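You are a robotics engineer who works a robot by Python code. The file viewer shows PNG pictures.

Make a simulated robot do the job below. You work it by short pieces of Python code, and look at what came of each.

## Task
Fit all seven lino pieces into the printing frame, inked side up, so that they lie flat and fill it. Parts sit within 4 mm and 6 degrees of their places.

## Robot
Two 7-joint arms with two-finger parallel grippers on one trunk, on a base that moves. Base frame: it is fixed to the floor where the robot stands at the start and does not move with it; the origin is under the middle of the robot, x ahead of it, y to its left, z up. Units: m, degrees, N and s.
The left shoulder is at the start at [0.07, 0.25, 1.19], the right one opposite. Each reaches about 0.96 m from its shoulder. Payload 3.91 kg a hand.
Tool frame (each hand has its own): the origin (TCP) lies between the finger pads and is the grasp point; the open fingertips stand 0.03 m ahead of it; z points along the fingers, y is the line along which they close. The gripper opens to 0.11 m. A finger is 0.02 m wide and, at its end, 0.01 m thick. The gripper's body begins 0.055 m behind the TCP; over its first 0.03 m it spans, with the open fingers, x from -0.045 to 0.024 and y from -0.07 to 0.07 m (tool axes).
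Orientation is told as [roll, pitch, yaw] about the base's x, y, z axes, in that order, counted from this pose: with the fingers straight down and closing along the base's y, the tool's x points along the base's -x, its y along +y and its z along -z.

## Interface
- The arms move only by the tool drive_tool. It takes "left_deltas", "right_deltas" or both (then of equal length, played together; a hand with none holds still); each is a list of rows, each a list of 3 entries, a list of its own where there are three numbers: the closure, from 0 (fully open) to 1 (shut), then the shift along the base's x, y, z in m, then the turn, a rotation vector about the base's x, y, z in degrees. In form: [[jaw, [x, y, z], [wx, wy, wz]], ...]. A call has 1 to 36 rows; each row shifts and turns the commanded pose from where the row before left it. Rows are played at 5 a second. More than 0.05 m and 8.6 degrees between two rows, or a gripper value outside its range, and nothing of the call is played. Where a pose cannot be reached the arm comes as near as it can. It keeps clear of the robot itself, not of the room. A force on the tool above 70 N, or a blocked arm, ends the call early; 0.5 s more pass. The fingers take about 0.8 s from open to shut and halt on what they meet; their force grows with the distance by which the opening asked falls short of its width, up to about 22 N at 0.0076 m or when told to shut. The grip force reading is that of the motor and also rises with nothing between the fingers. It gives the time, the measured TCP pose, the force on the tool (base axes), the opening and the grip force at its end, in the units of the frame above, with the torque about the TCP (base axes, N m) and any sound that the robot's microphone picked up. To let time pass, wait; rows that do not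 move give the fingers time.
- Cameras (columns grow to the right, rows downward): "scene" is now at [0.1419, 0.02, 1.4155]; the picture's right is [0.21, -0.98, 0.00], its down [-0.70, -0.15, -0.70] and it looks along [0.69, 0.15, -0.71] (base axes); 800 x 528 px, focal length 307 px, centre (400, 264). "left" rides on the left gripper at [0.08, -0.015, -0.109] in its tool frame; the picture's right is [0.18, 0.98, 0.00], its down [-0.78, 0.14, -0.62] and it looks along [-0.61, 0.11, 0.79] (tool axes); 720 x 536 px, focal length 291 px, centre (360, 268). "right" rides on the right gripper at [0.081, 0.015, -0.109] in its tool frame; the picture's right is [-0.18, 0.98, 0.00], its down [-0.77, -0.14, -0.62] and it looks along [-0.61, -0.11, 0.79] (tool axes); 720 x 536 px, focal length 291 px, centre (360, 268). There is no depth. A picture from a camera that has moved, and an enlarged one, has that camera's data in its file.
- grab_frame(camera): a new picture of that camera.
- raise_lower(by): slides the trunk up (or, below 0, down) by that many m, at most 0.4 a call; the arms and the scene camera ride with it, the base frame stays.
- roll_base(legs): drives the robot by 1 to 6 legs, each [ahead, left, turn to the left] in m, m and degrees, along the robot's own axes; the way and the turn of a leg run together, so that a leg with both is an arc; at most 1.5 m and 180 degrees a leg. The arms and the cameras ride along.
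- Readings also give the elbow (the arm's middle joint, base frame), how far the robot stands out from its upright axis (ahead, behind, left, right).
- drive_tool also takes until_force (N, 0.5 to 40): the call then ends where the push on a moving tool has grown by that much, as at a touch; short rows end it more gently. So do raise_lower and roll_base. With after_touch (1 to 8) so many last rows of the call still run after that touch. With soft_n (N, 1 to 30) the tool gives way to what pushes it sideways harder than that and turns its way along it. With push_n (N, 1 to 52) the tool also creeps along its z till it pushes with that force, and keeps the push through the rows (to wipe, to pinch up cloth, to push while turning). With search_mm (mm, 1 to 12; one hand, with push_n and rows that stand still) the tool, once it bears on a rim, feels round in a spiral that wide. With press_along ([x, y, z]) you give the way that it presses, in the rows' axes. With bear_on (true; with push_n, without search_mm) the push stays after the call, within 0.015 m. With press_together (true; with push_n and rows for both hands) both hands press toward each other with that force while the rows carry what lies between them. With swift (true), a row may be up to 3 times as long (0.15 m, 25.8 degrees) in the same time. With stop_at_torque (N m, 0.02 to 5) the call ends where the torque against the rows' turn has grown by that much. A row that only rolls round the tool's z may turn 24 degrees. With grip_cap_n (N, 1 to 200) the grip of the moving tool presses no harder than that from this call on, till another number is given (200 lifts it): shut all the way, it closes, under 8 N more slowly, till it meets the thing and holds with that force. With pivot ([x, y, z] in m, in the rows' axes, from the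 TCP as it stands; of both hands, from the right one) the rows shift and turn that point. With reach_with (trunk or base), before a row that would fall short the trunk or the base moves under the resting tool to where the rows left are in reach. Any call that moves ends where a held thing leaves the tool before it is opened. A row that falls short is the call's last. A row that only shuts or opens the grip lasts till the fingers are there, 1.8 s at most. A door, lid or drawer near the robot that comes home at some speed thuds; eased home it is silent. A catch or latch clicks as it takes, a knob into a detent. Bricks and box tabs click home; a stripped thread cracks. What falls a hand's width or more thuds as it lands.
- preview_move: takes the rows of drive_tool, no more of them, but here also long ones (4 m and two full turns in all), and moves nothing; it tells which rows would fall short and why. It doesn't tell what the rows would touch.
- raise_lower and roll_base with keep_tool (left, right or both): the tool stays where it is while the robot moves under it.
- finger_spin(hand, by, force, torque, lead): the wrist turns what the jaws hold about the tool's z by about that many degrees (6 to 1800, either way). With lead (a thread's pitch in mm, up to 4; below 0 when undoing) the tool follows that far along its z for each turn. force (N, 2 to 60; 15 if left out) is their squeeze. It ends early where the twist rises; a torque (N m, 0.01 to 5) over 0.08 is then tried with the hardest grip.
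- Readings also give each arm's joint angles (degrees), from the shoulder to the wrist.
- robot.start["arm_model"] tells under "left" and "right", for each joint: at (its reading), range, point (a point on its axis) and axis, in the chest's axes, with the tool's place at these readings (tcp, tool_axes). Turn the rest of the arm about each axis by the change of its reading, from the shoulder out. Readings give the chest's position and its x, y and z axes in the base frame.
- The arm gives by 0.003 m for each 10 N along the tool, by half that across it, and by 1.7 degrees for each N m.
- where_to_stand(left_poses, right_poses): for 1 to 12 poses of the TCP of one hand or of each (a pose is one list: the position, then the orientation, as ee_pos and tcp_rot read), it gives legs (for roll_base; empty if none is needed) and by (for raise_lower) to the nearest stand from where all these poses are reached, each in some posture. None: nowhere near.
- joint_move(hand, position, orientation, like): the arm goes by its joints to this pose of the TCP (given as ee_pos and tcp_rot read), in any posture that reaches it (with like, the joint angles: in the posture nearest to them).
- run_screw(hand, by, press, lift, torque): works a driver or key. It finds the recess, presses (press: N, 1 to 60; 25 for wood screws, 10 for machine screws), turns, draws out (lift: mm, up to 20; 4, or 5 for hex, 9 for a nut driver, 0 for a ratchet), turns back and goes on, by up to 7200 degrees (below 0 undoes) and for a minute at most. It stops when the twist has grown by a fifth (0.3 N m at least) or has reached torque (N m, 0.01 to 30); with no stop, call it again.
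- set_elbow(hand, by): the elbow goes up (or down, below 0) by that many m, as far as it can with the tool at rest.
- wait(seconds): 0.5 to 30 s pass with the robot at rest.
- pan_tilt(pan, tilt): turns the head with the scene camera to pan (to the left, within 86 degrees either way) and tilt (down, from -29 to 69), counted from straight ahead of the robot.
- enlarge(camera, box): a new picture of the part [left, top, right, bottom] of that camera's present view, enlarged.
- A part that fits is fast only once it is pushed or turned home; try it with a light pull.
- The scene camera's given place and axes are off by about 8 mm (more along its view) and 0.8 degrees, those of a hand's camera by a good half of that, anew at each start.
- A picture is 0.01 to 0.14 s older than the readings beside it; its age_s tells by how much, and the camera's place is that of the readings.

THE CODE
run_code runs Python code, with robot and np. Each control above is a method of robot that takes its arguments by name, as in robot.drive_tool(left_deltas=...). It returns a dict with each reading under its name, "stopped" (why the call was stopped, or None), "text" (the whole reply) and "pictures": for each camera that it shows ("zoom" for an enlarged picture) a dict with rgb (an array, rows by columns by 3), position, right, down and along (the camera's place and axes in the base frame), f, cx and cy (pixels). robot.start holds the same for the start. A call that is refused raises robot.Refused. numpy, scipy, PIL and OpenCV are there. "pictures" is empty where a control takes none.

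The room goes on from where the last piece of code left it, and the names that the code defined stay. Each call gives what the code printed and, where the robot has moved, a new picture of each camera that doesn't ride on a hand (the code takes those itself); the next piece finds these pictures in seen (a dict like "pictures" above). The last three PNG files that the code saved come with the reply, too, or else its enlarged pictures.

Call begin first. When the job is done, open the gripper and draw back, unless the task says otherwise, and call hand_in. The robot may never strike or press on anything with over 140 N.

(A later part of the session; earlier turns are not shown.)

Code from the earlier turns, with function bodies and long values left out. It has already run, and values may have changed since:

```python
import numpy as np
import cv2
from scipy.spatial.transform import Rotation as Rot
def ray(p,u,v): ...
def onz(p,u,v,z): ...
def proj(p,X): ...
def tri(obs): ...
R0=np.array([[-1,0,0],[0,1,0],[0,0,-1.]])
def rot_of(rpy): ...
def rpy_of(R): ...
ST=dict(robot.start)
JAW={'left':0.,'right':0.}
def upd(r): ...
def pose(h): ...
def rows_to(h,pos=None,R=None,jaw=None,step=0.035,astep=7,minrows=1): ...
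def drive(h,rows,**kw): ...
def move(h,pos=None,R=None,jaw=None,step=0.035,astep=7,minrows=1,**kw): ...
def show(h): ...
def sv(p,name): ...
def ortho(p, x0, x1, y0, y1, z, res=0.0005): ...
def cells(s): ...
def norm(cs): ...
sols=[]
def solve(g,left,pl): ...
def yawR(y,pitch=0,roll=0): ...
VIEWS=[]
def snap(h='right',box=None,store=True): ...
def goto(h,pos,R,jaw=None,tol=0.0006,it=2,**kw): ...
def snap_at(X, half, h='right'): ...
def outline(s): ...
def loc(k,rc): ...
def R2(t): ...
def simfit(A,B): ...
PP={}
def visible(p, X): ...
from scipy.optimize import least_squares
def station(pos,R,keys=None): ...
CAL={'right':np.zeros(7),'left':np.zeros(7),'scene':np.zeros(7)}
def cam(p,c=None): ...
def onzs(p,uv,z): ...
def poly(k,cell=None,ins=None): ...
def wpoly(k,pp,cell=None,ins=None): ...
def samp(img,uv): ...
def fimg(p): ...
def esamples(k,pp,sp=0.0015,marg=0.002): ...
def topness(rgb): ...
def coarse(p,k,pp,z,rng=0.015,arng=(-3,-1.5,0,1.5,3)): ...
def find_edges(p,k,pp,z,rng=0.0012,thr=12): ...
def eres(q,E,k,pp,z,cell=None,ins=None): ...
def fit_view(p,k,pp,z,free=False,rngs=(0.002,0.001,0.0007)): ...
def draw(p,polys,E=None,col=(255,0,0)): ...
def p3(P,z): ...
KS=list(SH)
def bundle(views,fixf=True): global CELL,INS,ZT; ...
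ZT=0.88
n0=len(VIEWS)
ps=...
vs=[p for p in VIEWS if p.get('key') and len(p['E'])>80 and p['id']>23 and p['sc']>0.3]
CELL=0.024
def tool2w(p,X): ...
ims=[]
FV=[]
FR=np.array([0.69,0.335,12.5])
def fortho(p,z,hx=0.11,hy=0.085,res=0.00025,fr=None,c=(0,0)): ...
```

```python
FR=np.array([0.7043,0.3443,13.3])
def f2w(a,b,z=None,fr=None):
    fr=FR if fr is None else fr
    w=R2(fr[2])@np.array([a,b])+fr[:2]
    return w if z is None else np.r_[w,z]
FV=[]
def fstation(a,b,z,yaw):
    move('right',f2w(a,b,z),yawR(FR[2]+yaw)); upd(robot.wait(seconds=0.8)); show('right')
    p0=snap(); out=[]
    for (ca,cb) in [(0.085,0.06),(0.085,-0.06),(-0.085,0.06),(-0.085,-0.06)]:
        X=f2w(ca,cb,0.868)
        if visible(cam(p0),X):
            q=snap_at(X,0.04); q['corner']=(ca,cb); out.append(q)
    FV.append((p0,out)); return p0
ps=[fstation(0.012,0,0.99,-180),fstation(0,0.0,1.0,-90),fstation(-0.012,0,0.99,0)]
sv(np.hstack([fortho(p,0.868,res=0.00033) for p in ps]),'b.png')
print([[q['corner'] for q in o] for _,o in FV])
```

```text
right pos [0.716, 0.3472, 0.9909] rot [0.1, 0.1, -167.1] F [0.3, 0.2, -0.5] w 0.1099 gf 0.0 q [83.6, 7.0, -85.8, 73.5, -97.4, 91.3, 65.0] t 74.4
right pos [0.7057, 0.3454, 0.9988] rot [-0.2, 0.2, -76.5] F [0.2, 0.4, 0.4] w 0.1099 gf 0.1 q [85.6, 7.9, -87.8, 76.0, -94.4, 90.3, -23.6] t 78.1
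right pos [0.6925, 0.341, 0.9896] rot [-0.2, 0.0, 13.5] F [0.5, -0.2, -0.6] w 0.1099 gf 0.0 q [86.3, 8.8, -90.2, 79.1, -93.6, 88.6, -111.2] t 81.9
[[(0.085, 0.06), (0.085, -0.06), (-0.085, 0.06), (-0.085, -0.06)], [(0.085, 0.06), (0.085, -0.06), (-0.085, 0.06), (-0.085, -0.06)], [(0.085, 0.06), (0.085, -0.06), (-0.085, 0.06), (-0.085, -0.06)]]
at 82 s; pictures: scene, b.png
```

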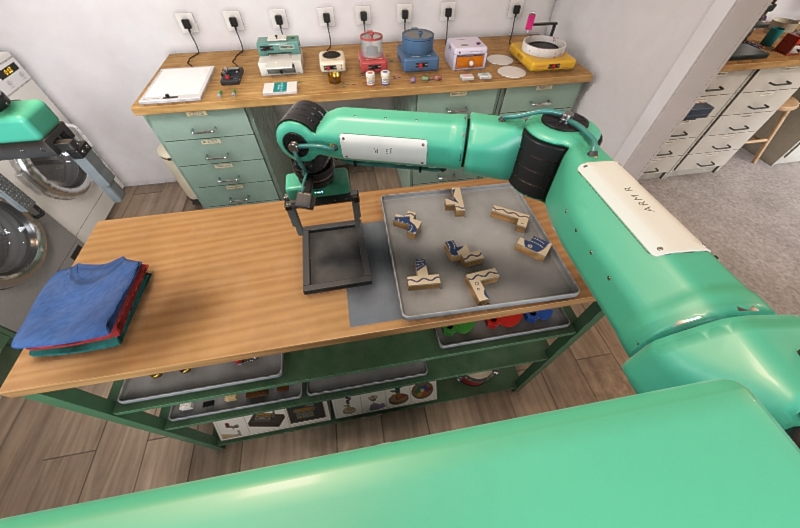

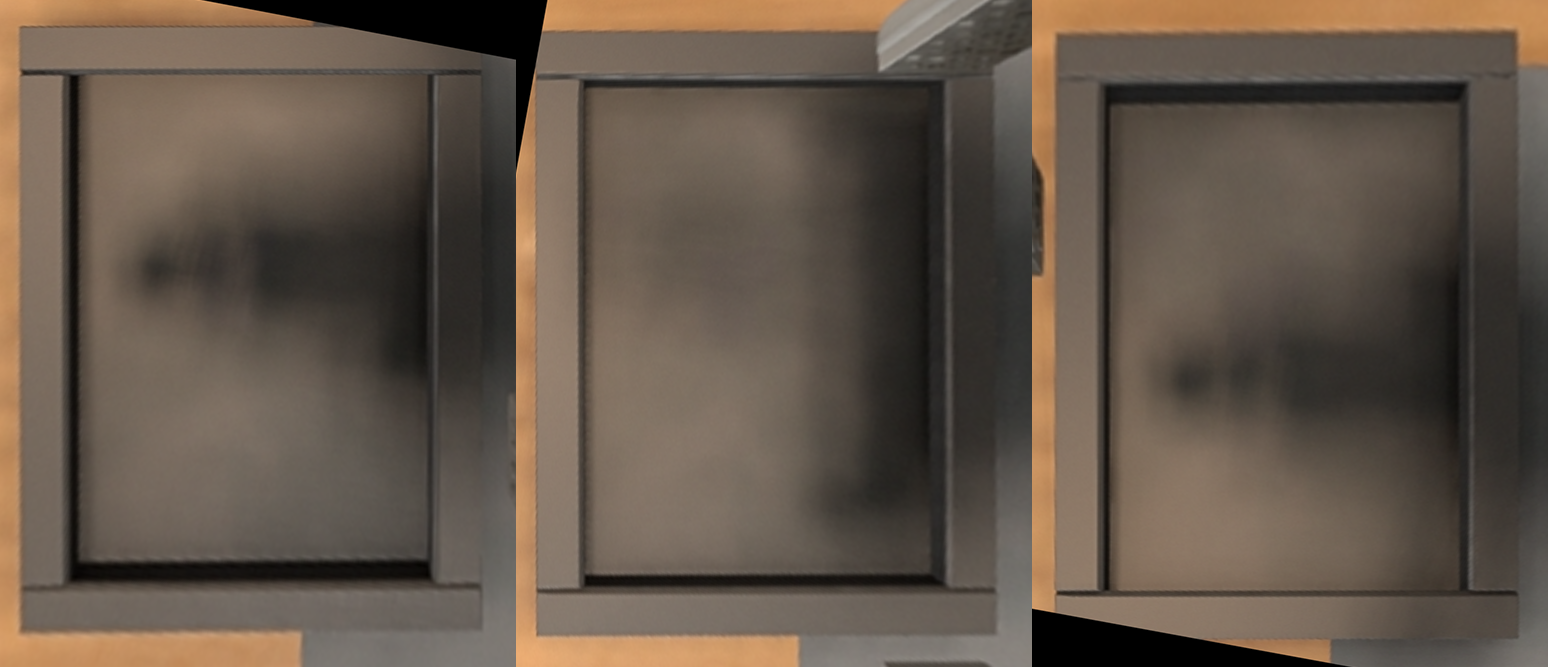

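```python
ZF=0.866
rows=[]
for p0,out in FV:
    row=[]
    for q in out:
        ca,cb=q['corner']
        o=fortho(q,ZF,0.019,0.019,0.0001,c=(ca,cb))
        o=np.clip((o/255.)**0.7*290,0,255).astype(np.uint8)
        for t in range(0,380,10):
            cv2.line(o,(t,0),(t,8 if t%50 else 16),(255,255,0),1);cv2.line(o,(0,t),(8 if t%50 else 16,t),(255,255,0),1)
        row.append(o[:380,:380])
    rows.append(np.hstack(row))
    print(R2(-FR[2])@(cam(p0)['position'][:2]-FR[:2]),cam(p0)['position'][2])
sv(np.vstack(rows),'b.png')
```

```text
[ 0.08436026 -0.01702772] 1.0967692748342313
[0.01897883 0.07109832] 1.1047195999558312
[-0.08432059  0.01603942] 1.0972468209488644
at 82 s; pictures: b.png
```

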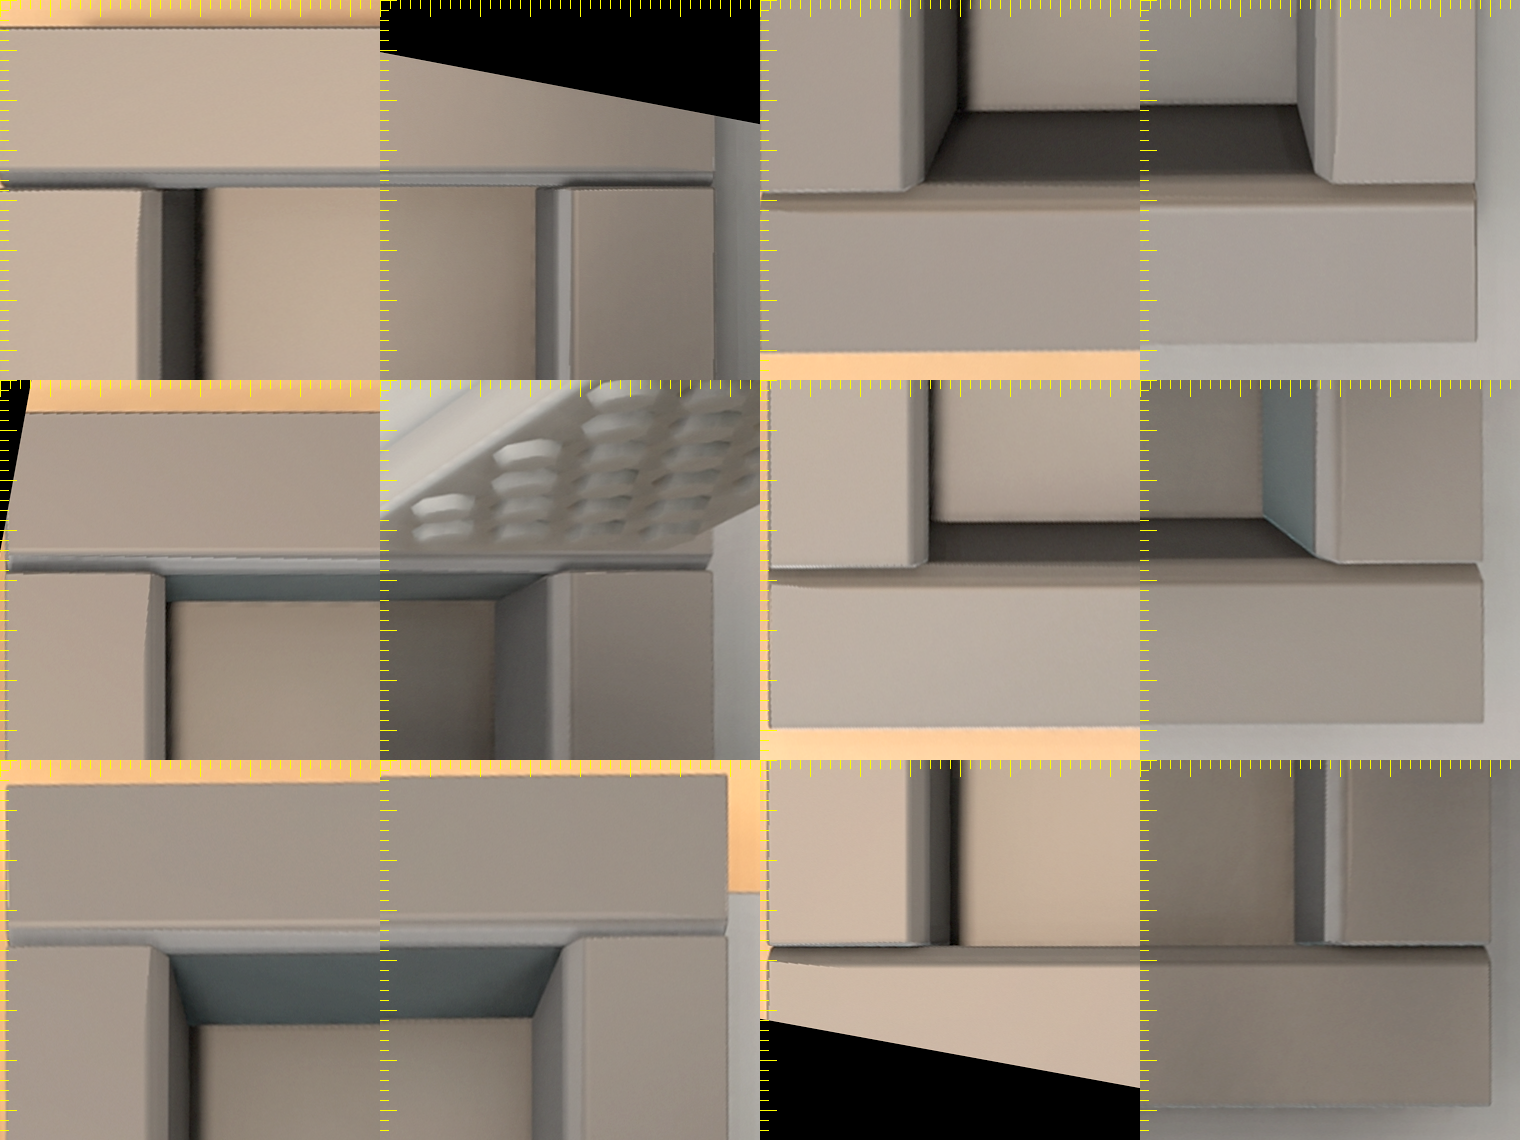

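```python
FR=np.r_[f2w(0.0003,0.0018),13.5]; ZF=0.867; print(FR)
def err(h,pos,R):
    p,Rc=pose(h); return np.r_[(p-pos)*1e3,Rot.from_matrix(Rc@R.T).as_rotvec(degrees=True)].round(2)
R=yawR(13.5); T=f2w(0,0,0.93)
move('right',T,R,jaw=1.0); print(err('right',T,R))
upd(robot.wait(seconds=0.6)); print(err('right',T,R))
for i in range(6):
    T=T+[0,0,-0.005]
    drive('right',[[1.0,[0,0,-0.0025],[0,0,0]]]*2); print(i,err('right',T,R),ST['right_ft_force'],ST['clock'])
r=drive('right',[[1.0,[0,0,-0.001],[0,0,0]]]*24,until_force=3); print(r['text'])
upd(robot.wait(seconds=0.6)); show('right')
p=snap('right',[270,130,430,290]); sv(p,'a.png')
```

```text
[ 0.70417786  0.34612074 13.5       ]
[ 0.22 -0.12  0.4  -0.02  0.1   0.  ]
[-0.28 -0.32  0.1   0.39  0.09 -0.  ]
0 [-0.28  0.48 -0.4   0.37  0.19 -0.  ] [0.2, 0.3, 0.0] 84.0
1 [-0.78 -0.92  1.1   0.39  0.09 -0.  ] [-0.3, 0.5, 0.6] 84.7
2 [ 0.62 -1.72  1.7   0.39  0.09 -0.  ] [0.0, -0.4, -0.1] 85.4
3 [ 0.22 -1.62  1.4   0.39  0.09 -0.  ] [-0.3, -0.2, -1.2] 86.1
4 [-1.78 -0.52  2.2   0.39  0.09 -0.  ] [0.0, 0.0, 0.3] 87.0
5 [-1.78  0.48  0.3   0.37  0.19 -0.  ] [-0.4, 0.1, -0.2] 87.6
STOPPED stopped in row 17 (right hand): the force on the tool changed by as much as was asked; the commanded pose now lies on the row's line, as far along as the tool got
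clock: 91.5
left_ee_pos: [0.5589, 0.6549, 1.1664]
left_tcp_rot: [0.0, 0.1, 11.9]
left_ft_force: [0.2, -0.3, 1.5]
left_ft_torque: [-0.04, -0.03, 0.0]
left_width: 0.1099
left_gripper_force: 0.0
left_joint angles: [83.7, 60.6, -58.6, 102.1, 92.4, -115.8, 41.3]
left_elbow: [0.2548, 0.7999, 1.1956]
right_ee_pos: [0.7019, 0.3459, 0.8869]
right_tcp_rot: [0.4, 0.0, 13.5]
right_ft_force: [0.4, -0.2, 0.7]
right_ft_torque: [0.03, 0.0, -0.01]
right_width: 0.0
right_gripper_force: 15.9
right_joint angles: [79.4, 6.8, -94.3, 72.9, -98.5, 81.3, -114.5]
right_elbow: [0.6112, -0.0119, 1.1345]
right joints allow a turn about the tool's z of: [290.0, -50.0]
trunk travel left (down, up): [-0.645, 0.295]
robot x, y, heading: [0.1011, 0.1638, 11.8]
stands out: [0.678, 0.29, 0.675, 0.348]
chest position: [0.1047, 0.1657, 1.2102]
chest axes: [[0.9785, 0.2062, -0.0042], [-0.2062, 0.9785, -0.0016], [0.0038, 0.0024, 1.0]]
head pan, tilt: [-9.9, 51.9]
stopped in row 17 (right hand): the force on the tool changed by as much as was asked; the commanded pose now lies on the row's line, as far along as the tool got
right pos [0.7018, 0.346, 0.8869] rot [0.4, 0.0, 13.5] F [-0.2, 0.0, 0.4] w 0.0 gf 16.3 q [79.4, 6.8, -94.3, 72.9, -98.5, 81.2, -114.5] t 92.1
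at 92 s; pictures: scene, a.png
```

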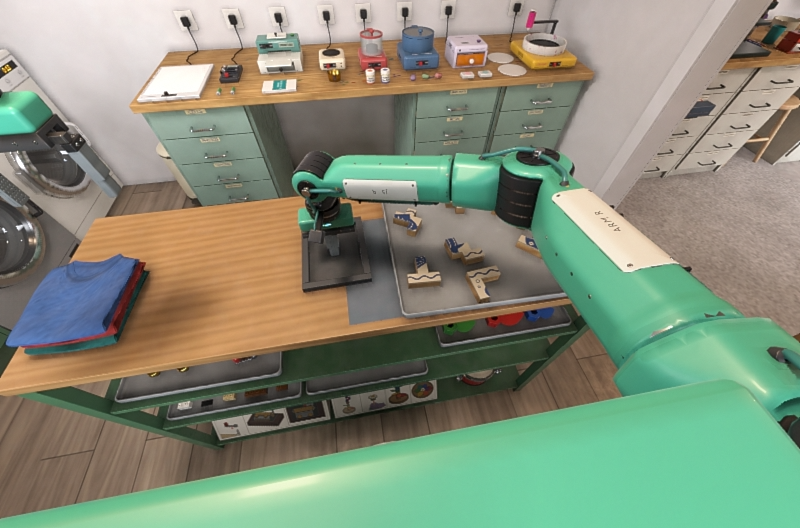

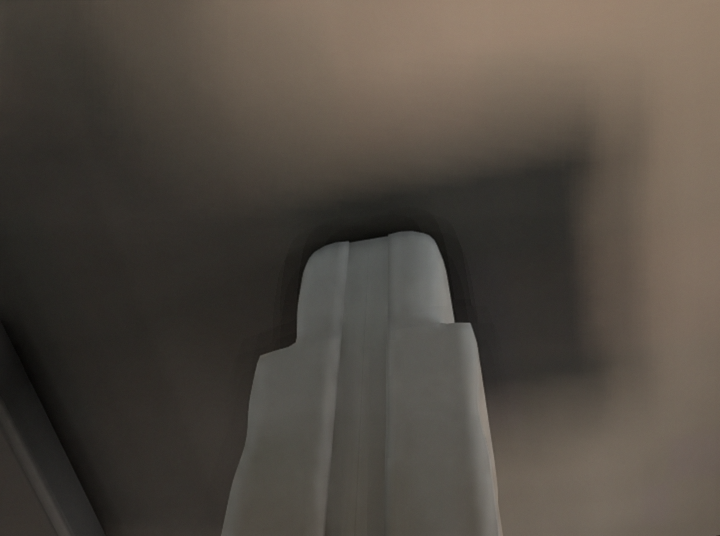

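```python
for i in range(8):
    drive('right',[[1.0,[0,0,-0.0006],[0,0,0]]]); upd(robot.wait(seconds=0.5)); print(ST['right_ee_pos'],ST['right_ft_force'])
    if ST['right_ft_force'][2]>5: break
p=snap('right'); sv(p,'a.png')
move('right',f2w(0,0,0.96),yawR(13.5)); show('right')
```

```text
[0.7018, 0.346, 0.8869] [0.4, -0.3, -0.1]
[0.7018, 0.346, 0.8869] [0.8, 0.2, 2.4]
[0.7018, 0.346, 0.8869] [0.5, -0.4, 1.4]
[0.7018, 0.346, 0.8869] [0.0, -0.3, 5.1]
right pos [0.7052, 0.3462, 0.9573] rot [-0.3, 0.1, 13.4] F [-0.4, 0.3, 0.5] w 0.0 gf 16.1 q [84.8, 7.4, -91.5, 75.2, -94.7, 86.7, -113.7] t 96.4
at 96 s; pictures: scene, a.png
```

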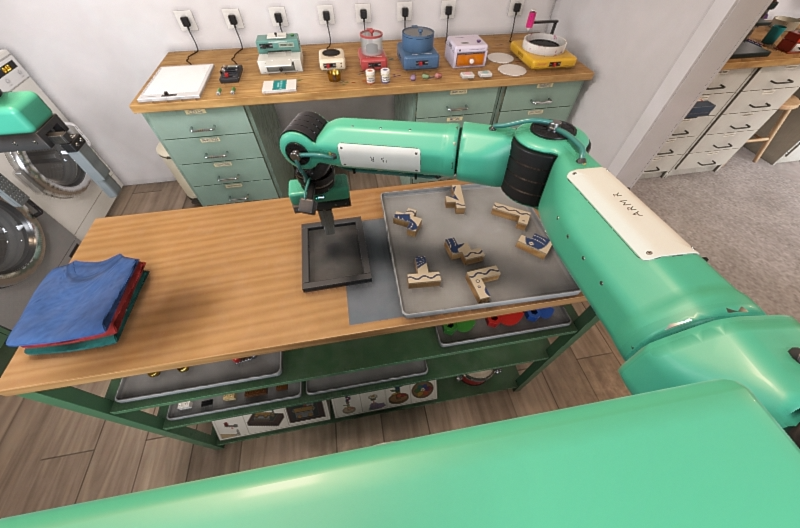

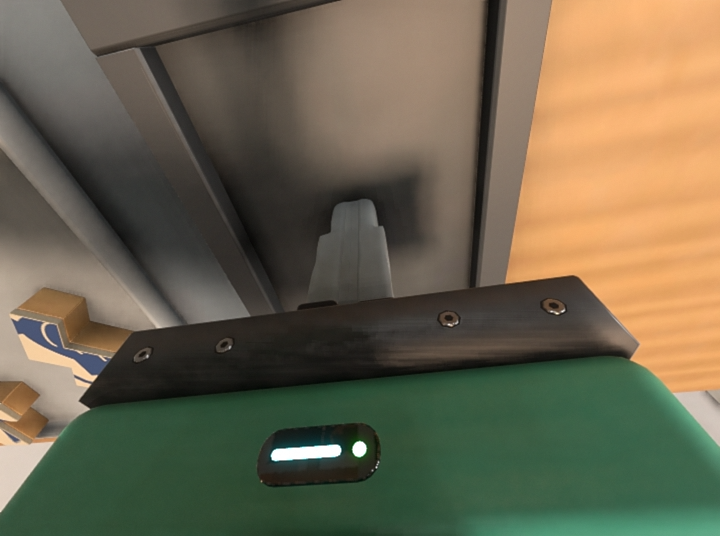

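```python
def side_strip(p,k,pp,i,z,h=0.035,res=0.0001):
    P,n=wpoly(k,pp);a,b=P[i],P[(i+1)%len(P)];l=np.linalg.norm(b-a)
    s=np.arange(-0.005,l+0.005,res);zz=z+0.004-np.arange(0,h,res)
    XY=a+np.outer(s,(b-a)/l)
    X=np.concatenate([np.broadcast_to(XY,(len(zz),len(s),2)),np.broadcast_to(zz[:,None,None],(len(zz),len(s),1))],-1)
    uv=proj(cam(p),X).astype(np.float32)
    o=cv2.remap(np.ascontiguousarray(p['rgb']),uv[...,0],uv[...,1],cv2.INTER_CUBIC)
    for t in range(0,31): cv2.line(o,(0,40+t*10),(8 if t%5 else 25,40+t*10),(255,255,0),1)
    return o
cands=[]
for p in vs:
    P,n=wpoly(p['key'],p['pp']);c=cam(p)['position']
    for i in range(len(P)):
        m=(P[i]+P[(i+1)%len(P)])/2; d=c-np.r_[m,ZT]
        l=np.linalg.norm(P[i]-P[(i+1)%len(P)])
        if l>0.04 and l<0.075 and (p['E'][:,2]==i).sum()>10: cands.append(((d[:2]@n[i])/np.linalg.norm(d)**2,p['id'],i))
cands.sort(reverse=True); print(cands[:6])
ims=[side_strip(VIEWS[j],VIEWS[j]['key'],VIEWS[j]['pp'],i,ZT) for _,j,i in cands[:6]]
ims=[np.pad(o,((0,0),(0,820-o.shape[1]),(0,0)))[:350] for o in ims]
sv(np.vstack([np.hstack(ims[i:i+2]) for i in (0,2,4)]),'a.png')
```

```text
[(np.float64(2.6652270052749514), 42, 1), (np.float64(2.2082961963469123), 45, 0), (np.float64(2.205519376899209), 59, 0), (np.float64(2.1091218800426477), 60, 0), (np.float64(2.044048596232405), 40, 6), (np.float64(1.8467117630810008), 33, 1)]
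Traceback (most recent call last):
  File "code21", line 20, in <module>
    ims=[np.pad(o,((0,0),(0,820-o.shape[1]),(0,0)))[:350] for o in ims]
         ~~~~~~^^^^^^^^^^^^^^^^^^^^^^^^^^^^^^^^^^^^
ValueError: index can't contain negative values
at 96 s; pictures: none, as the robot has not moved
```

```python
ims=[np.pad(o,((0,10),(0,900),(0,0)))[:350,:780] for o in ims]
sv(np.vstack([np.hstack(ims[i:i+2]) for i in (0,2,4)]),'a.png')
```

```text
at 96 s; pictures: a.png
```

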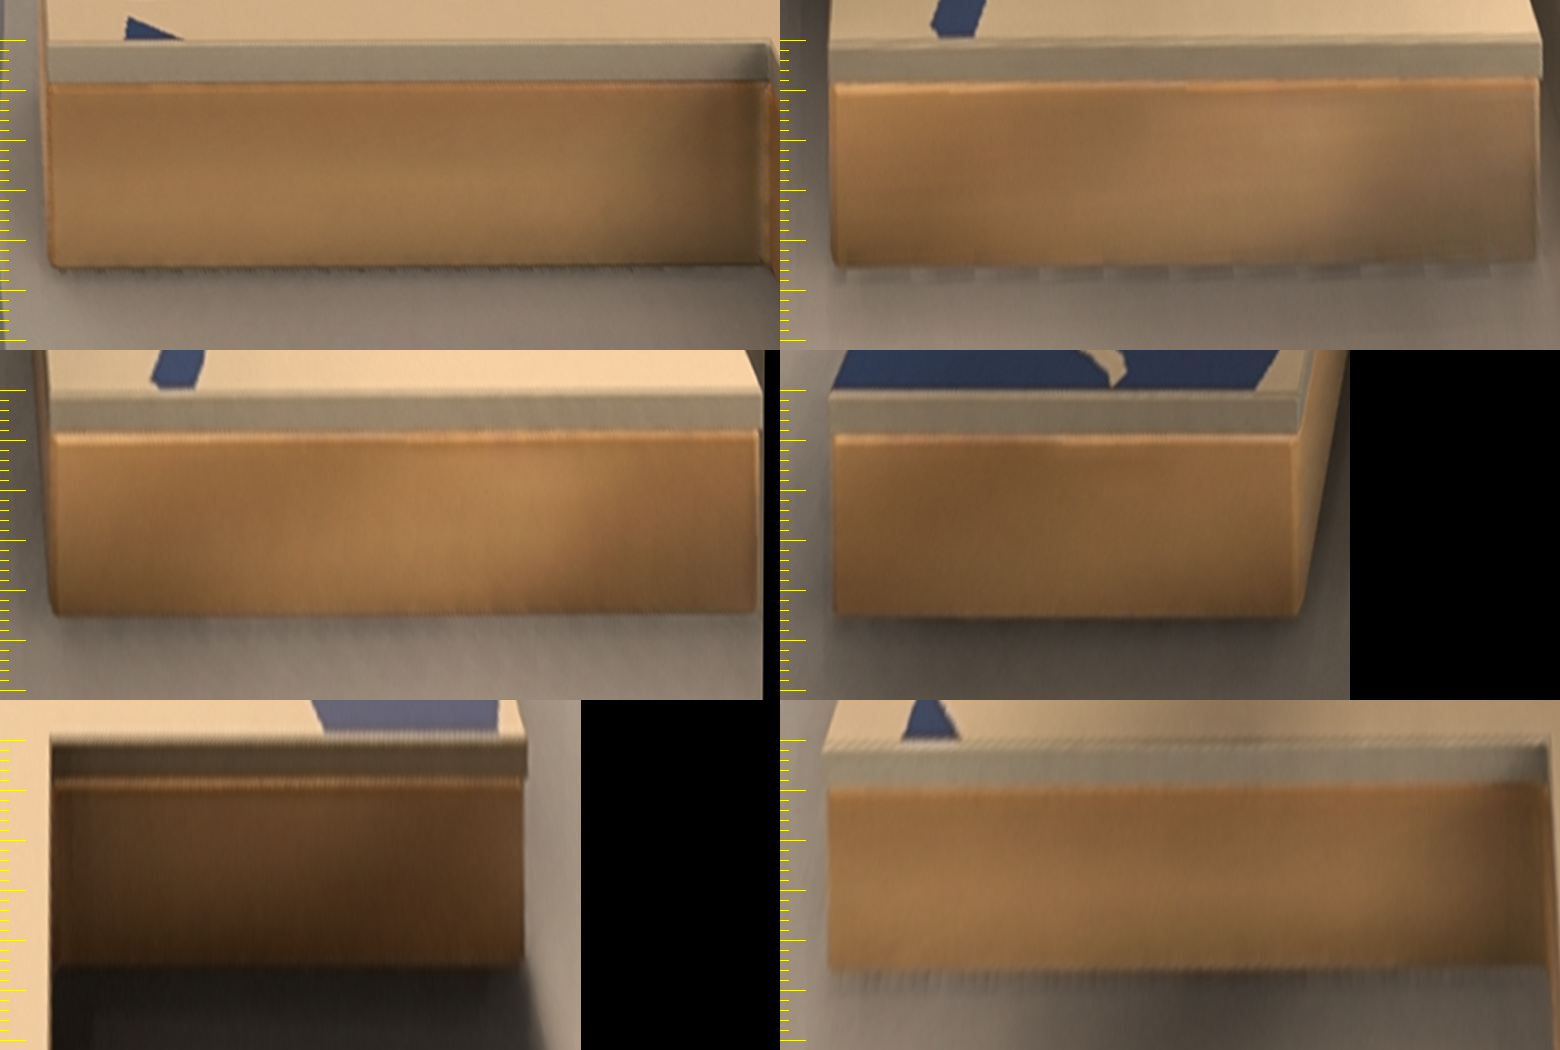

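```python
FD=np.array([0.1695,0.1215])+0.032
def frect(fr,d):
    P=np.array([[1,1],[-1,1],[-1,-1],[1,-1]])*d/2; n=np.array([[0,1],[-1,0],[0,-1],[1,0.]])
    R=R2(fr[2]);return P@R.T+fr[:2],n@R.T
def frame_edges(p,fr,rng=0.002,z=None,d=None):
    z=ZF if z is None else z; d=FD if d is None else d
    q=cam(p);P,n=frect(fr,d);out=[]
    H_,W_=p['rgb'].shape[:2]
    for i in range(4):
        a,b=P[i],P[(i+1)%4]
        if (q['position'][:2]-a)@n[i]>-0.001: continue
        t=np.arange(0.02,0.98,0.01);X=a+np.outer(t,b-a)
        s=np.arange(-rng-0.0004,rng+0.00041,0.00005)
        W=X[:,None]+n[i]*s[None,:,None];W=np.concatenate([W,np.full(W.shape[:2]+(1,),z)],-1)
        uv=proj(q,W);c=samp(fimg(p),uv)
        # mask out what the gripper body hides (full-picture pixel coordinates)
        uf=(uv-[p['cx'],p['cy']])*291.4/p['f']+[360,268]
        ok=(uv[...,0].min(1)>1)&(uv[...,0].max(1)<W_-2)&(uv[...,1].min(1)>1)&(uv[...,1].max(1)<H_-2)&((uf[...,1]<325-(uf[...,0]-100)*0.128).all(1))&((W[:,0]-q['position'])@q['along']>0.02)
        c=np.nan_to_num(c);g=np.linalg.norm(c[:,8:]-c[:,:-8],axis=-1)
        for j in np.where(ok)[0]:
            m=g[j].argmax()
            if g[j,m]<15 or m<2 or m>g.shape[1]-3: continue
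            lo=hi=m
            while lo>0 and g[j,lo-1]>0.6*g[j,m]: lo-=1
            while hi<g.shape[1]-1 and g[j,hi+1]>0.6*g[j,m]: hi+=1
            w=g[j,lo:hi+1]-0.6*g[j,m];jj=(w*np.arange(lo,hi+1)).sum()/w.sum()+4
            j0=int(jj);f=jj-j0;out.append([*(uv[j,j0]*(1-f)+uv[j,j0+1]*f),i,0])
    return np.array(out).reshape(-1,4)
def fres(p,E,fr,z,d):
    P,n=frect(fr,d);X=onzs(cam(p),E[:,:2],z)[:,:2];i=E[:,2].astype(int);return ((X-P[i])*n[i]).sum(1)*1e3
fv=[q for p0,o in FV for q in o]
Es=[frame_edges(q,FR) for q in fv]
f=lambda x: np.concatenate([fres(q,E,x[:3]*[1e-3,1e-3,1],x[3]*1e-3,x[4:6]*1e-3) for q,E in zip(fv,Es) if len(E)])
s=least_squares(f,np.r_[FR*[1e3,1e3,1],ZF*1e3,FD*1e3],loss='soft_l1',f_scale=0.3);print(s.x,np.median(abs(s.fun)),len(s.fun))
FR=s.x[:3]*[1e-3,1e-3,1];ZF=s.x[3]*1e-3;FD=s.x[4:6]*1e-3
G,PL=sols[1]
def l2w(r,c):  # layout corner coordinates -> world
    return FR[:2]+R2(FR[2]+90)@np.array([2.5-r,3.5-c])*CELL
def target(k):
    r,c=np.mean([x for x in G if G[x]==k],0)+0.5
    return np.r_[l2w(r,c),FR[2]+90+90*PL[k]]
GR={'Y':(3.5,6.0,-90,2),'T':(0.5,5.5,-90,3),'F':(1.0,3.38,0,2),'W':(4.0,4.6,0,2),'P':(2.5,1.5,0,3),'L':(4.0,0.45,-180,2),'V':(0.5,1.65,0,1)}
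def wrap(a): return (a+180)%360-180
def grip_of(k,pp):
    t=target(k);r,c,y,n=GR[k]
    d=wrap(pp[2]-t[2]); xy=pp[:2]+R2(d)@(l2w(r,c)-t[:2])
    return xy,FR[2]+y+d,n*CELL-0.001
def fingers(xy,yaw,w):
    return [np.array([[0.01,s*w/2],[-0.01,s*w/2],[-0.01,s*(w/2+0.01)],[0.01,s*(w/2+0.01)]])@R2(yaw).T+xy for s in(1,-1)]
move('right',[0.62,0.25,1.08],yawR(0),jaw=0);move('right',[0.70,0.02,1.17],yawR(0,pitch=12));upd(robot.wait(seconds=0.6))
p=snap('right',[120,10,600,320]);polys=[]
for k in KS:
    xy,y,w=grip_of(k,PP[k]);print(k,xy,y,w)
    polys+=[p3(wpoly(k,PP[k])[0],ZT)]+[p3(f,ZT-0.008) for f in fingers(xy,y,w+0.018)]
sv(cv2.resize(draw(p,polys),None,fx=2,fy=2),'a.png')
```

```text
[704.33553276 346.45356185  13.508373   866.98060526 201.2684621
 152.90615323] 0.1857507166631439 649
T [0.62384213 0.13265751] 8.47750805244904 0.07100000000000001
V [ 0.6425171 -0.0035492] -72.20007039759746 0.023
W [0.70489035 0.02954221] -71.5811822564058 0.047
Y [0.88735133 0.04558597] -176.44828820529955 0.047
L [ 0.8242681 -0.1301997] -112.89111349987388 0.047
P [ 0.7330911  -0.13260875] -33.29877922328738 0.07100000000000001
F [0.82035427 0.17125997] -110.58050619705881 0.047
at 101 s; pictures: scene, a.png
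```

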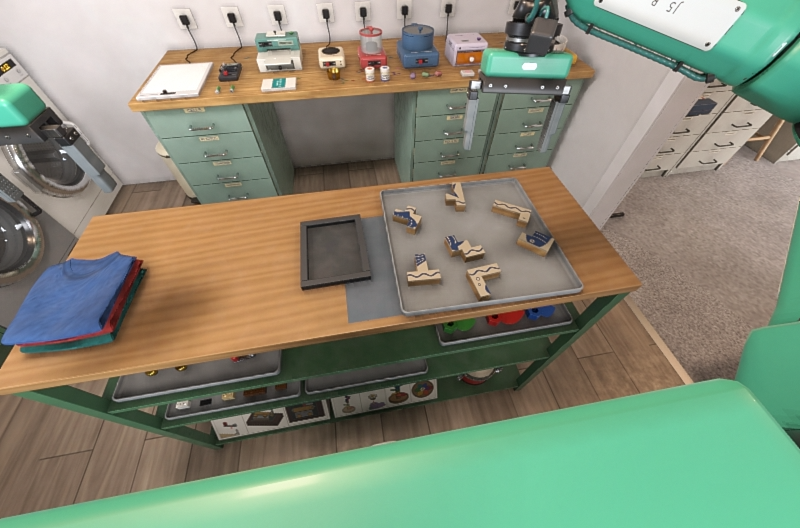

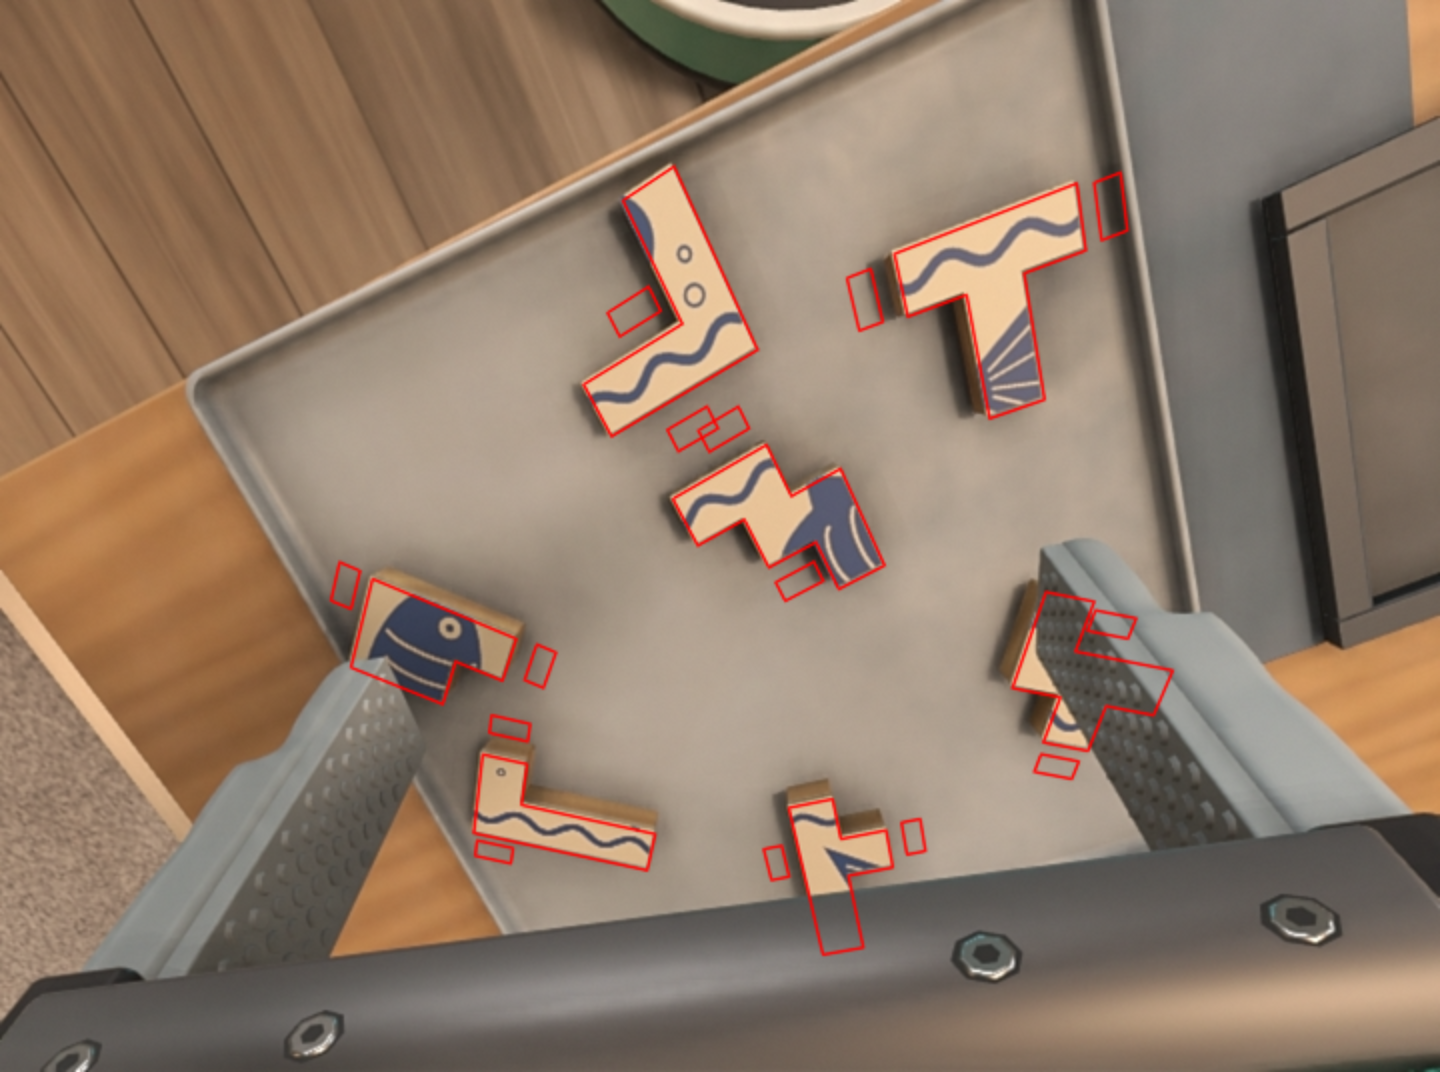

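```python
H='right'; HP=0.0232; TIP=0.032
def jaw_for(w): return float(np.clip(1-w/0.11,0,1))
def go(pos,yaw,jaw=None,**kw):
    # long move; yaw is unwrapped, so the wrist turns the way that its range allows
    p0,Rc=pose(H); y0=rpy_of(Rc)[2]
    if y0>80: y0-=360
    if abs(yaw-y0)>150:
        move(H,(p0+np.array(pos))/2,yawR((yaw+y0)/2),jaw,**kw)
    return move(H,pos,yawR(yaw),jaw,**kw)
def servo(pos,yaw,tol=0.5,ztol=0.7,atol=0.25,n=7,v=True):
    pos=np.array(pos,float);R=yawR(yaw)
    for i in range(n+1):
        e=err(H,pos,R)
        if np.linalg.norm(e[:2])<tol and abs(e[2])<ztol and np.abs(e[3:]).max()<atol: break
        if i==n: break
        g=1.0 if np.linalg.norm(e[:3])>3 else 0.7
        d=-e[:3]*1e-3*g; w=-e[3:]*g*(np.abs(e[3:])>0.12)
        m=int(np.ceil(max(1,np.linalg.norm(d)/0.01,np.linalg.norm(w)/4)))
        r=drive(H,[[JAW[H],(d/m).tolist(),(w/m).tolist()]]*m+[[JAW[H],[0,0,0],[0,0,0]]]*2)
        if r['stopped']: break
    if v: print('servo',i,e,'F',ST[H+'_ft_force'])
    return e
def settle(t=0.6): upd(robot.wait(seconds=t))
def hover_pick(k,z=0.935,extra=0.016):
    xy,y,w=grip_of(k,PP[k])
    p0,_=pose(H)
    if p0[2]<0.97: move(H,np.r_[p0[:2],0.98])
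    go(np.r_[xy,0.98],y,jaw_for(w+extra))
    move(H,np.r_[xy,z],yawR(y)); servo(np.r_[xy,z],y); settle()
    p=snap_at(np.r_[PP[k][:2],ZT],0.06)
    pp,E,m=fit_view(p,k,PP[k],ZT); print(k,'shift',((pp-PP[k])*[1e3,1e3,1]).round(2),len(E),round(m,2))
    PP[k]=pp; xy,y,w=grip_of(k,pp)
    sv(draw(p,[p3(wpoly(k,pp)[0],ZT)]+[p3(f,ZT) for f in fingers(xy,y,w+extra)],E),'a.png'); show(H)
hover_pick('Y')
```

```text
servo 7 [-0.35 -0.59 -0.3   0.    0.    0.05] F [0.5, 0.0, 0.2]
Y shift [ 1.    0.26 -0.04] 118 0.06
right pos [0.887, 0.0451, 0.9346] rot [0.0, 0.0, -176.4] F [-0.4, -0.1, -0.5] w 0.0628 gf 0.1 q [93.1, 31.9, -107.3, 64.1, -80.8, 77.0, 39.2] t 114.3
at 114 s; pictures: scene, a.png
```

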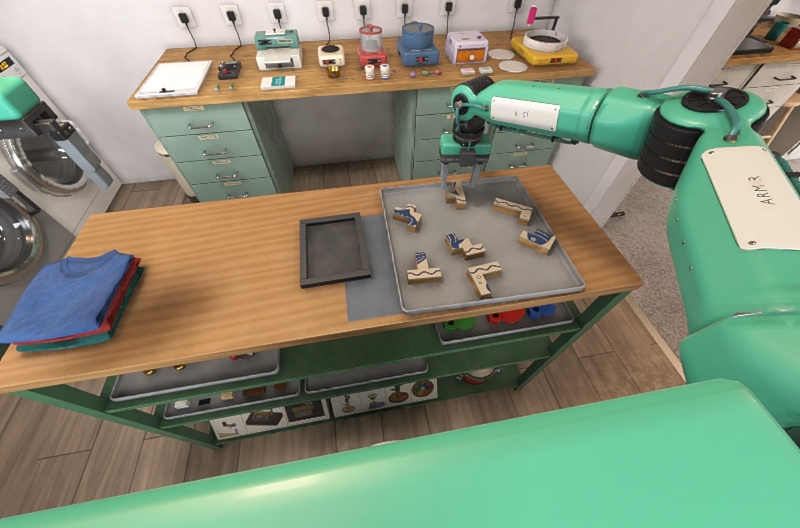

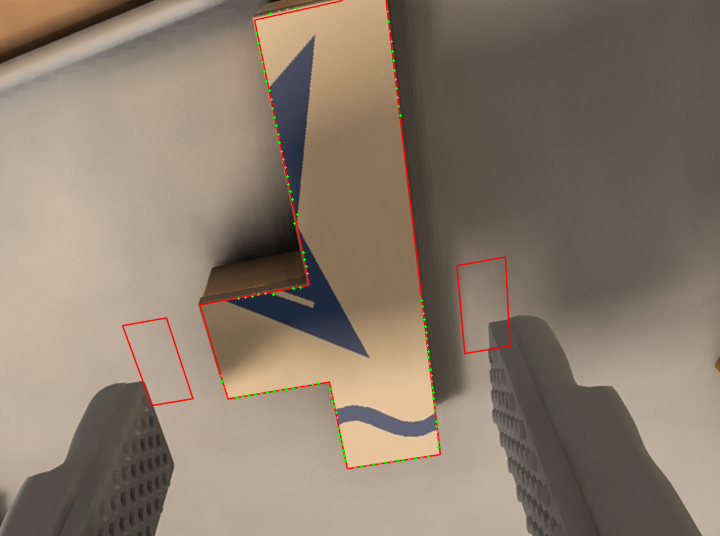

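```python
def topness(rgb):
    r,g,b=rgb[...,0],rgb[...,1],rgb[...,2]
    blue=(b>r*1.03)&(b>g*1.08)
    cream=(r>85)&(b/(r+1)>0.52)&(b/(r+1)<0.77)&(g/(r+1)>0.76)
    return (blue|cream)
def snap_pts(X,pad=12,h='right'):
    p=snap(h,store=False); uv=proj(cam(p),X); Hh,W=p['rgb'].shape[:2]
    b=[max(0,uv[:,0].min()-pad),max(0,uv[:,1].min()-pad),min(W,uv[:,0].max()+pad),min(Hh,uv[:,1].max()+pad)]
    return snap(h,b)
def inframe(q,Rp,tp):
    q=dict(q);q.update(position=Rp.T@(q['position']-tp),right=Rp.T@q['right'],down=Rp.T@q['down'],along=Rp.T@q['along'],hand='none');return q
CAL['none']=np.zeros(7)
def fit6(p,k,Rp,tp,rngs=(0.002,0.001,0.0007)):
    q=cam(p);fimg(q);Z=np.zeros(3)
    for rng in rngs:
        E=find_edges(inframe(q,Rp,tp),k,Z,0,rng)
        def T(x): return Rp@Rot.from_rotvec(x[3:],degrees=True).as_matrix(),tp+Rp@x[:3]*1e-3
        s=least_squares(lambda x:np.r_[eres(inframe(q,*T(x)),E,k,Z,0),x[2:5]*0.03],np.zeros(6),loss='soft_l1',f_scale=0.1)
        Rp,tp=T(s.x)
    return Rp,tp,E,np.median(abs(s.fun))
def Rz(a): return Rot.from_euler('z',a,degrees=True).as_matrix()
HELD={}
def held_w():
    t,Rt=pose(H); return Rt@HELD['R'],t+Rt@HELD['t']
def measure_held(name='a.png',store=True):
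    k=HELD['k'];Rp,tp=held_w()
    p=snap_pts(p3(poly(k)[0],0)@Rp.T+tp)
    R6,t6,E,m=fit6(p,k,Rp,tp)
    print('held 6dof: d',((t6-tp)*1e3).round(2),'rpy',Rot.from_matrix(R6).as_euler('xyz',degrees=True).round(2),'n',len(E),round(m,3))
    sv(draw(p,[p3(poly(k)[0],0)@R6.T+t6],E),name)
    if store:
        t,Rt=pose(H);HELD['R']=Rt.T@R6;HELD['t']=Rt.T@(t6-t)
        print('top in tool',(HELD['t']*1e3).round(2))
def descend(pos,yaw,f=4,step=0.002):
    return move(H,pos,yawR(yaw),step=step,until_force=f)
def pick(k,depth=0.008):
    xy,y,w=grip_of(k,PP[k]); z=ZT+TIP-depth
    servo(np.r_[xy,ZT+TIP+0.006],y,tol=0.8,n=3)
    r=descend(np.r_[xy,z+0.001],y)
    if r['stopped']: show(H); return False
    servo(np.r_[xy,z],y,tol=0.8,ztol=0.5,n=5); 
    drive(H,[[jaw_for(w+0.006),[0,0,0],[0,0,0]]]*2+[[jaw_for(w+0.001),[0,0,0],[0,0,0]]]*2+[[jaw_for(w-0.004),[0,0,0],[0,0,0]]]*2+[[1.0,[0,0,0],[0,0,0]]]*3); show(H)
    t,Rt=pose(H); HELD.update(k=k,R=Rt.T@Rz(PP[k][2]),t=Rt.T@(np.r_[PP[k][:2],ZT]-t),zg=t[2])
    measure_held('a.png')
    move(H,t+[0,0,0.012],step=0.004); move(H,t+[0,0,0.06],step=0.012); settle(); show(H)
    measure_held('b.png'); return True
pick('Y')
```

```text
servo 3 [-0.16  0.55  0.12  0.    0.    0.09] F [0.5, 0.0, -0.9]
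servo 3 [-0.46  0.65  0.12  0.    0.    0.09] F [0.6, 0.4, -0.1]
right pos [0.8901, 0.0451, 0.9021] rot [0.3, -0.2, -176.7] F [1.3, -0.8, -0.3] w 0.0469 gf 21.6 q [90.2, 30.8, -107.5, 61.9, -81.7, 74.9, 38.5] t 123.0
held 6dof: d [ 0.02 -1.27 -0.26] rpy [1.58 0.29 3.41] n 133 0.065
top in tool [ 7.96  7.45 24.5 ]
right pos [0.8881, 0.0447, 0.9617] rot [0.3, -0.3, -176.6] F [0.1, 0.5, -0.2] w 0.0469 gf 21.3 q [94.7, 32.0, -106.1, 63.9, -80.5, 79.8, 38.9] t 126.2
held 6dof: d [ 0.36 -1.39 -0.36] rpy [ 7.04 -0.85  3.47] n 91 0.063
top in tool [ 8.24  8.85 24.86]
at 126 s; pictures: scene, a.png, b.png
```

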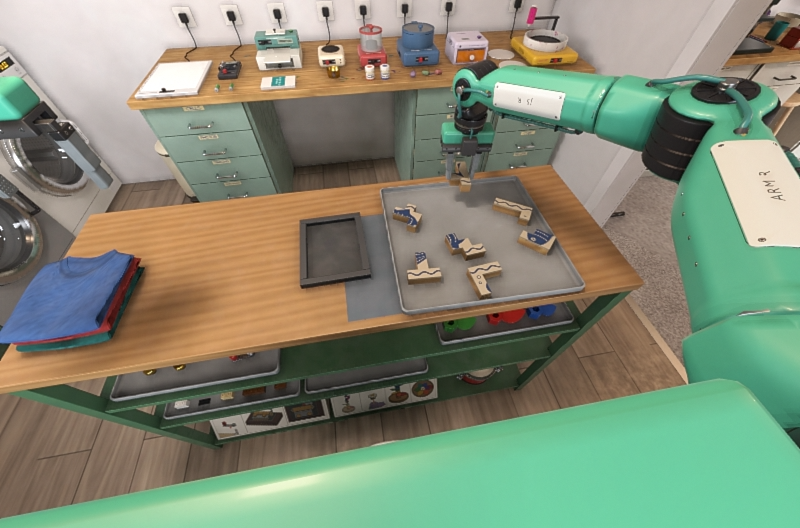

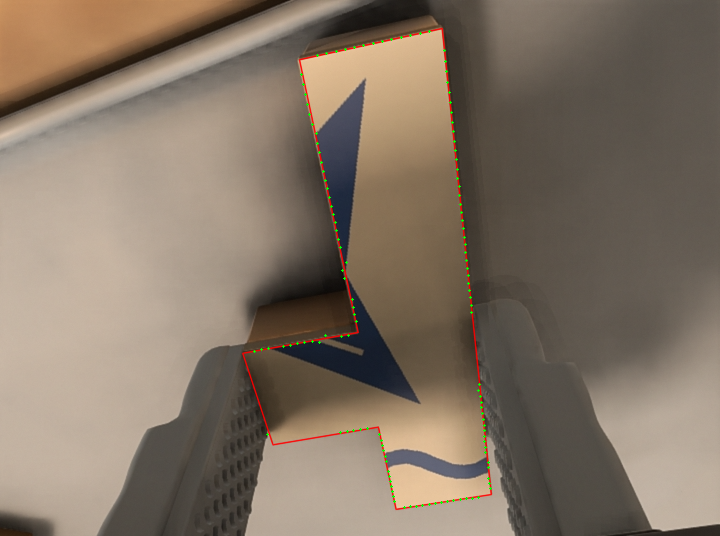

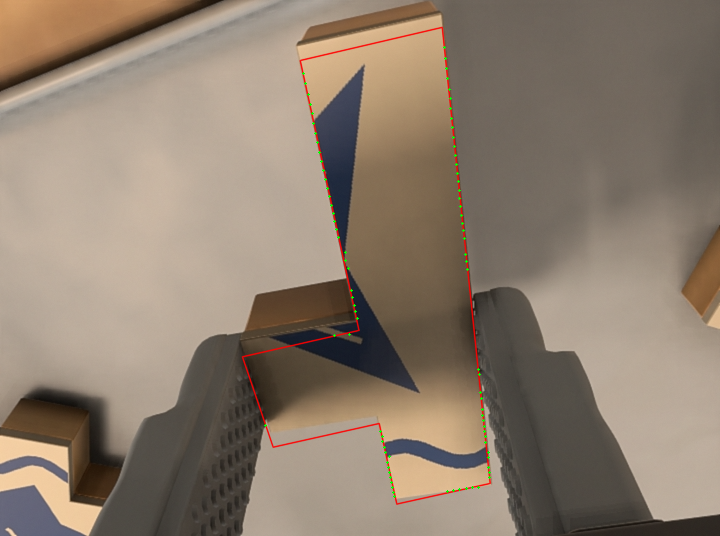

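```python
def Bof(p):
    B=np.array([p['right'],p['down'],p['along']],float).T;U,_,Vt=np.linalg.svd(B);return U@Vt
M=[(p['tcp'][1].T@(p['position']-p['tcp'][0]),p['tcp'][1].T@Bof(p)) for p in VIEWS if p['hand']=='right']
Mt=np.median([m[0] for m in M],0);MR=Rot.from_matrix([m[1] for m in M]).mean().as_matrix()
print(Mt,np.std([m[0] for m in M],0),[((m[0]-Mt)*1e3).round(2) for m in M[-4:]])
def tool_of(p):
    Rt=Bof(p)@MR.T; return np.array(p['position'])-Rt@Mt,Rt
def refresh():
    p=snap(H,store=False);t,Rt=tool_of(p);ST[H+'_ee_pos']=t.round(5).tolist();ST[H+'_tcp_rot']=rpy_of(Rt).round(3).tolist();return p
def fit6(p,k,Rp,tp,rngs=(0.003,0.002,0.001,0.0007),w=0.5):
    q=cam(p);fimg(q);Z=np.zeros(3);R_,t_=Rp,tp;x=np.zeros(6)
    def T(x): return R_@Rot.from_rotvec(x[3:],degrees=True).as_matrix(),t_+R_@x[:3]*1e-3
    for it,rng in enumerate(rngs):
        E=find_edges(inframe(q,*T(x)),k,Z,0,rng)
        ww=5 if it==0 else w
        s=least_squares(lambda x:np.r_[eres(inframe(q,*T(x)),E,k,Z,0),x[2:5]*ww*0.2],x,loss='soft_l1',f_scale=0.1);x=s.x
    return (*T(x),E,np.median(abs(s.fun)))
def measure_held(name='a.png',store=True):
    refresh();k=HELD['k'];Rp,tp=held_w()
    p=snap_pts(p3(poly(k)[0],0)@Rp.T+tp);t,Rt=tool_of(p);Rp,tp=Rt@HELD['R'],t+Rt@HELD['t']
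    R6,t6,E,m=fit6(p,k,Rp,tp)
    print('held 6dof: d',((t6-tp)*1e3).round(2),'rpy',Rot.from_matrix(R6).as_euler('xyz',degrees=True).round(2),'n',len(E),round(m,3))
    if name: sv(draw(p,[p3(poly(k)[0],0)@R6.T+t6],E),name)
    if store:
        HELD['R']=Rt.T@R6;HELD['t']=Rt.T@(t6-t)
        print('top in tool',(HELD['t']*1e3).round(2),Rot.from_matrix(R0@HELD['R']).as_euler('xyz',degrees=True).round(2))
t,Rt=tool_of(VIEWS[-2]);print(t,rpy_of(Rt)); HELD.update(R=Rt.T@Rz(PP['Y'][2]),t=Rt.T@(np.r_[PP['Y'][:2],ZT]-t))
measure_held();measure_held()
```

```text
[ 0.08021653  0.01420126 -0.10878743] [0.0008877  0.00093611 0.00095838] [array([-0.39,  0.15,  1.23]), array([ 1.06, -0.07, -0.91]), array([-0.62, -0.51,  0.68]), array([1.3 , 0.86, 0.74])]
[0.88943532 0.0453444  0.9014152 ] [   0.32020473   -0.19973401 -176.56833503]
held 6dof: d [-0.06 -1.21 -0.5 ] rpy [1.89 0.57 3.56] n 117 0.071
top in tool [ 8.52  7.68 24.05] [   2.24    0.37 -179.92]
held 6dof: d [ 0.   -0.01  0.03] rpy [2.06 0.57 3.55] n 113 0.064
top in tool [ 8.52  7.69 24.02] [   2.41    0.36 -179.92]
at 126 s; pictures: a.png
```

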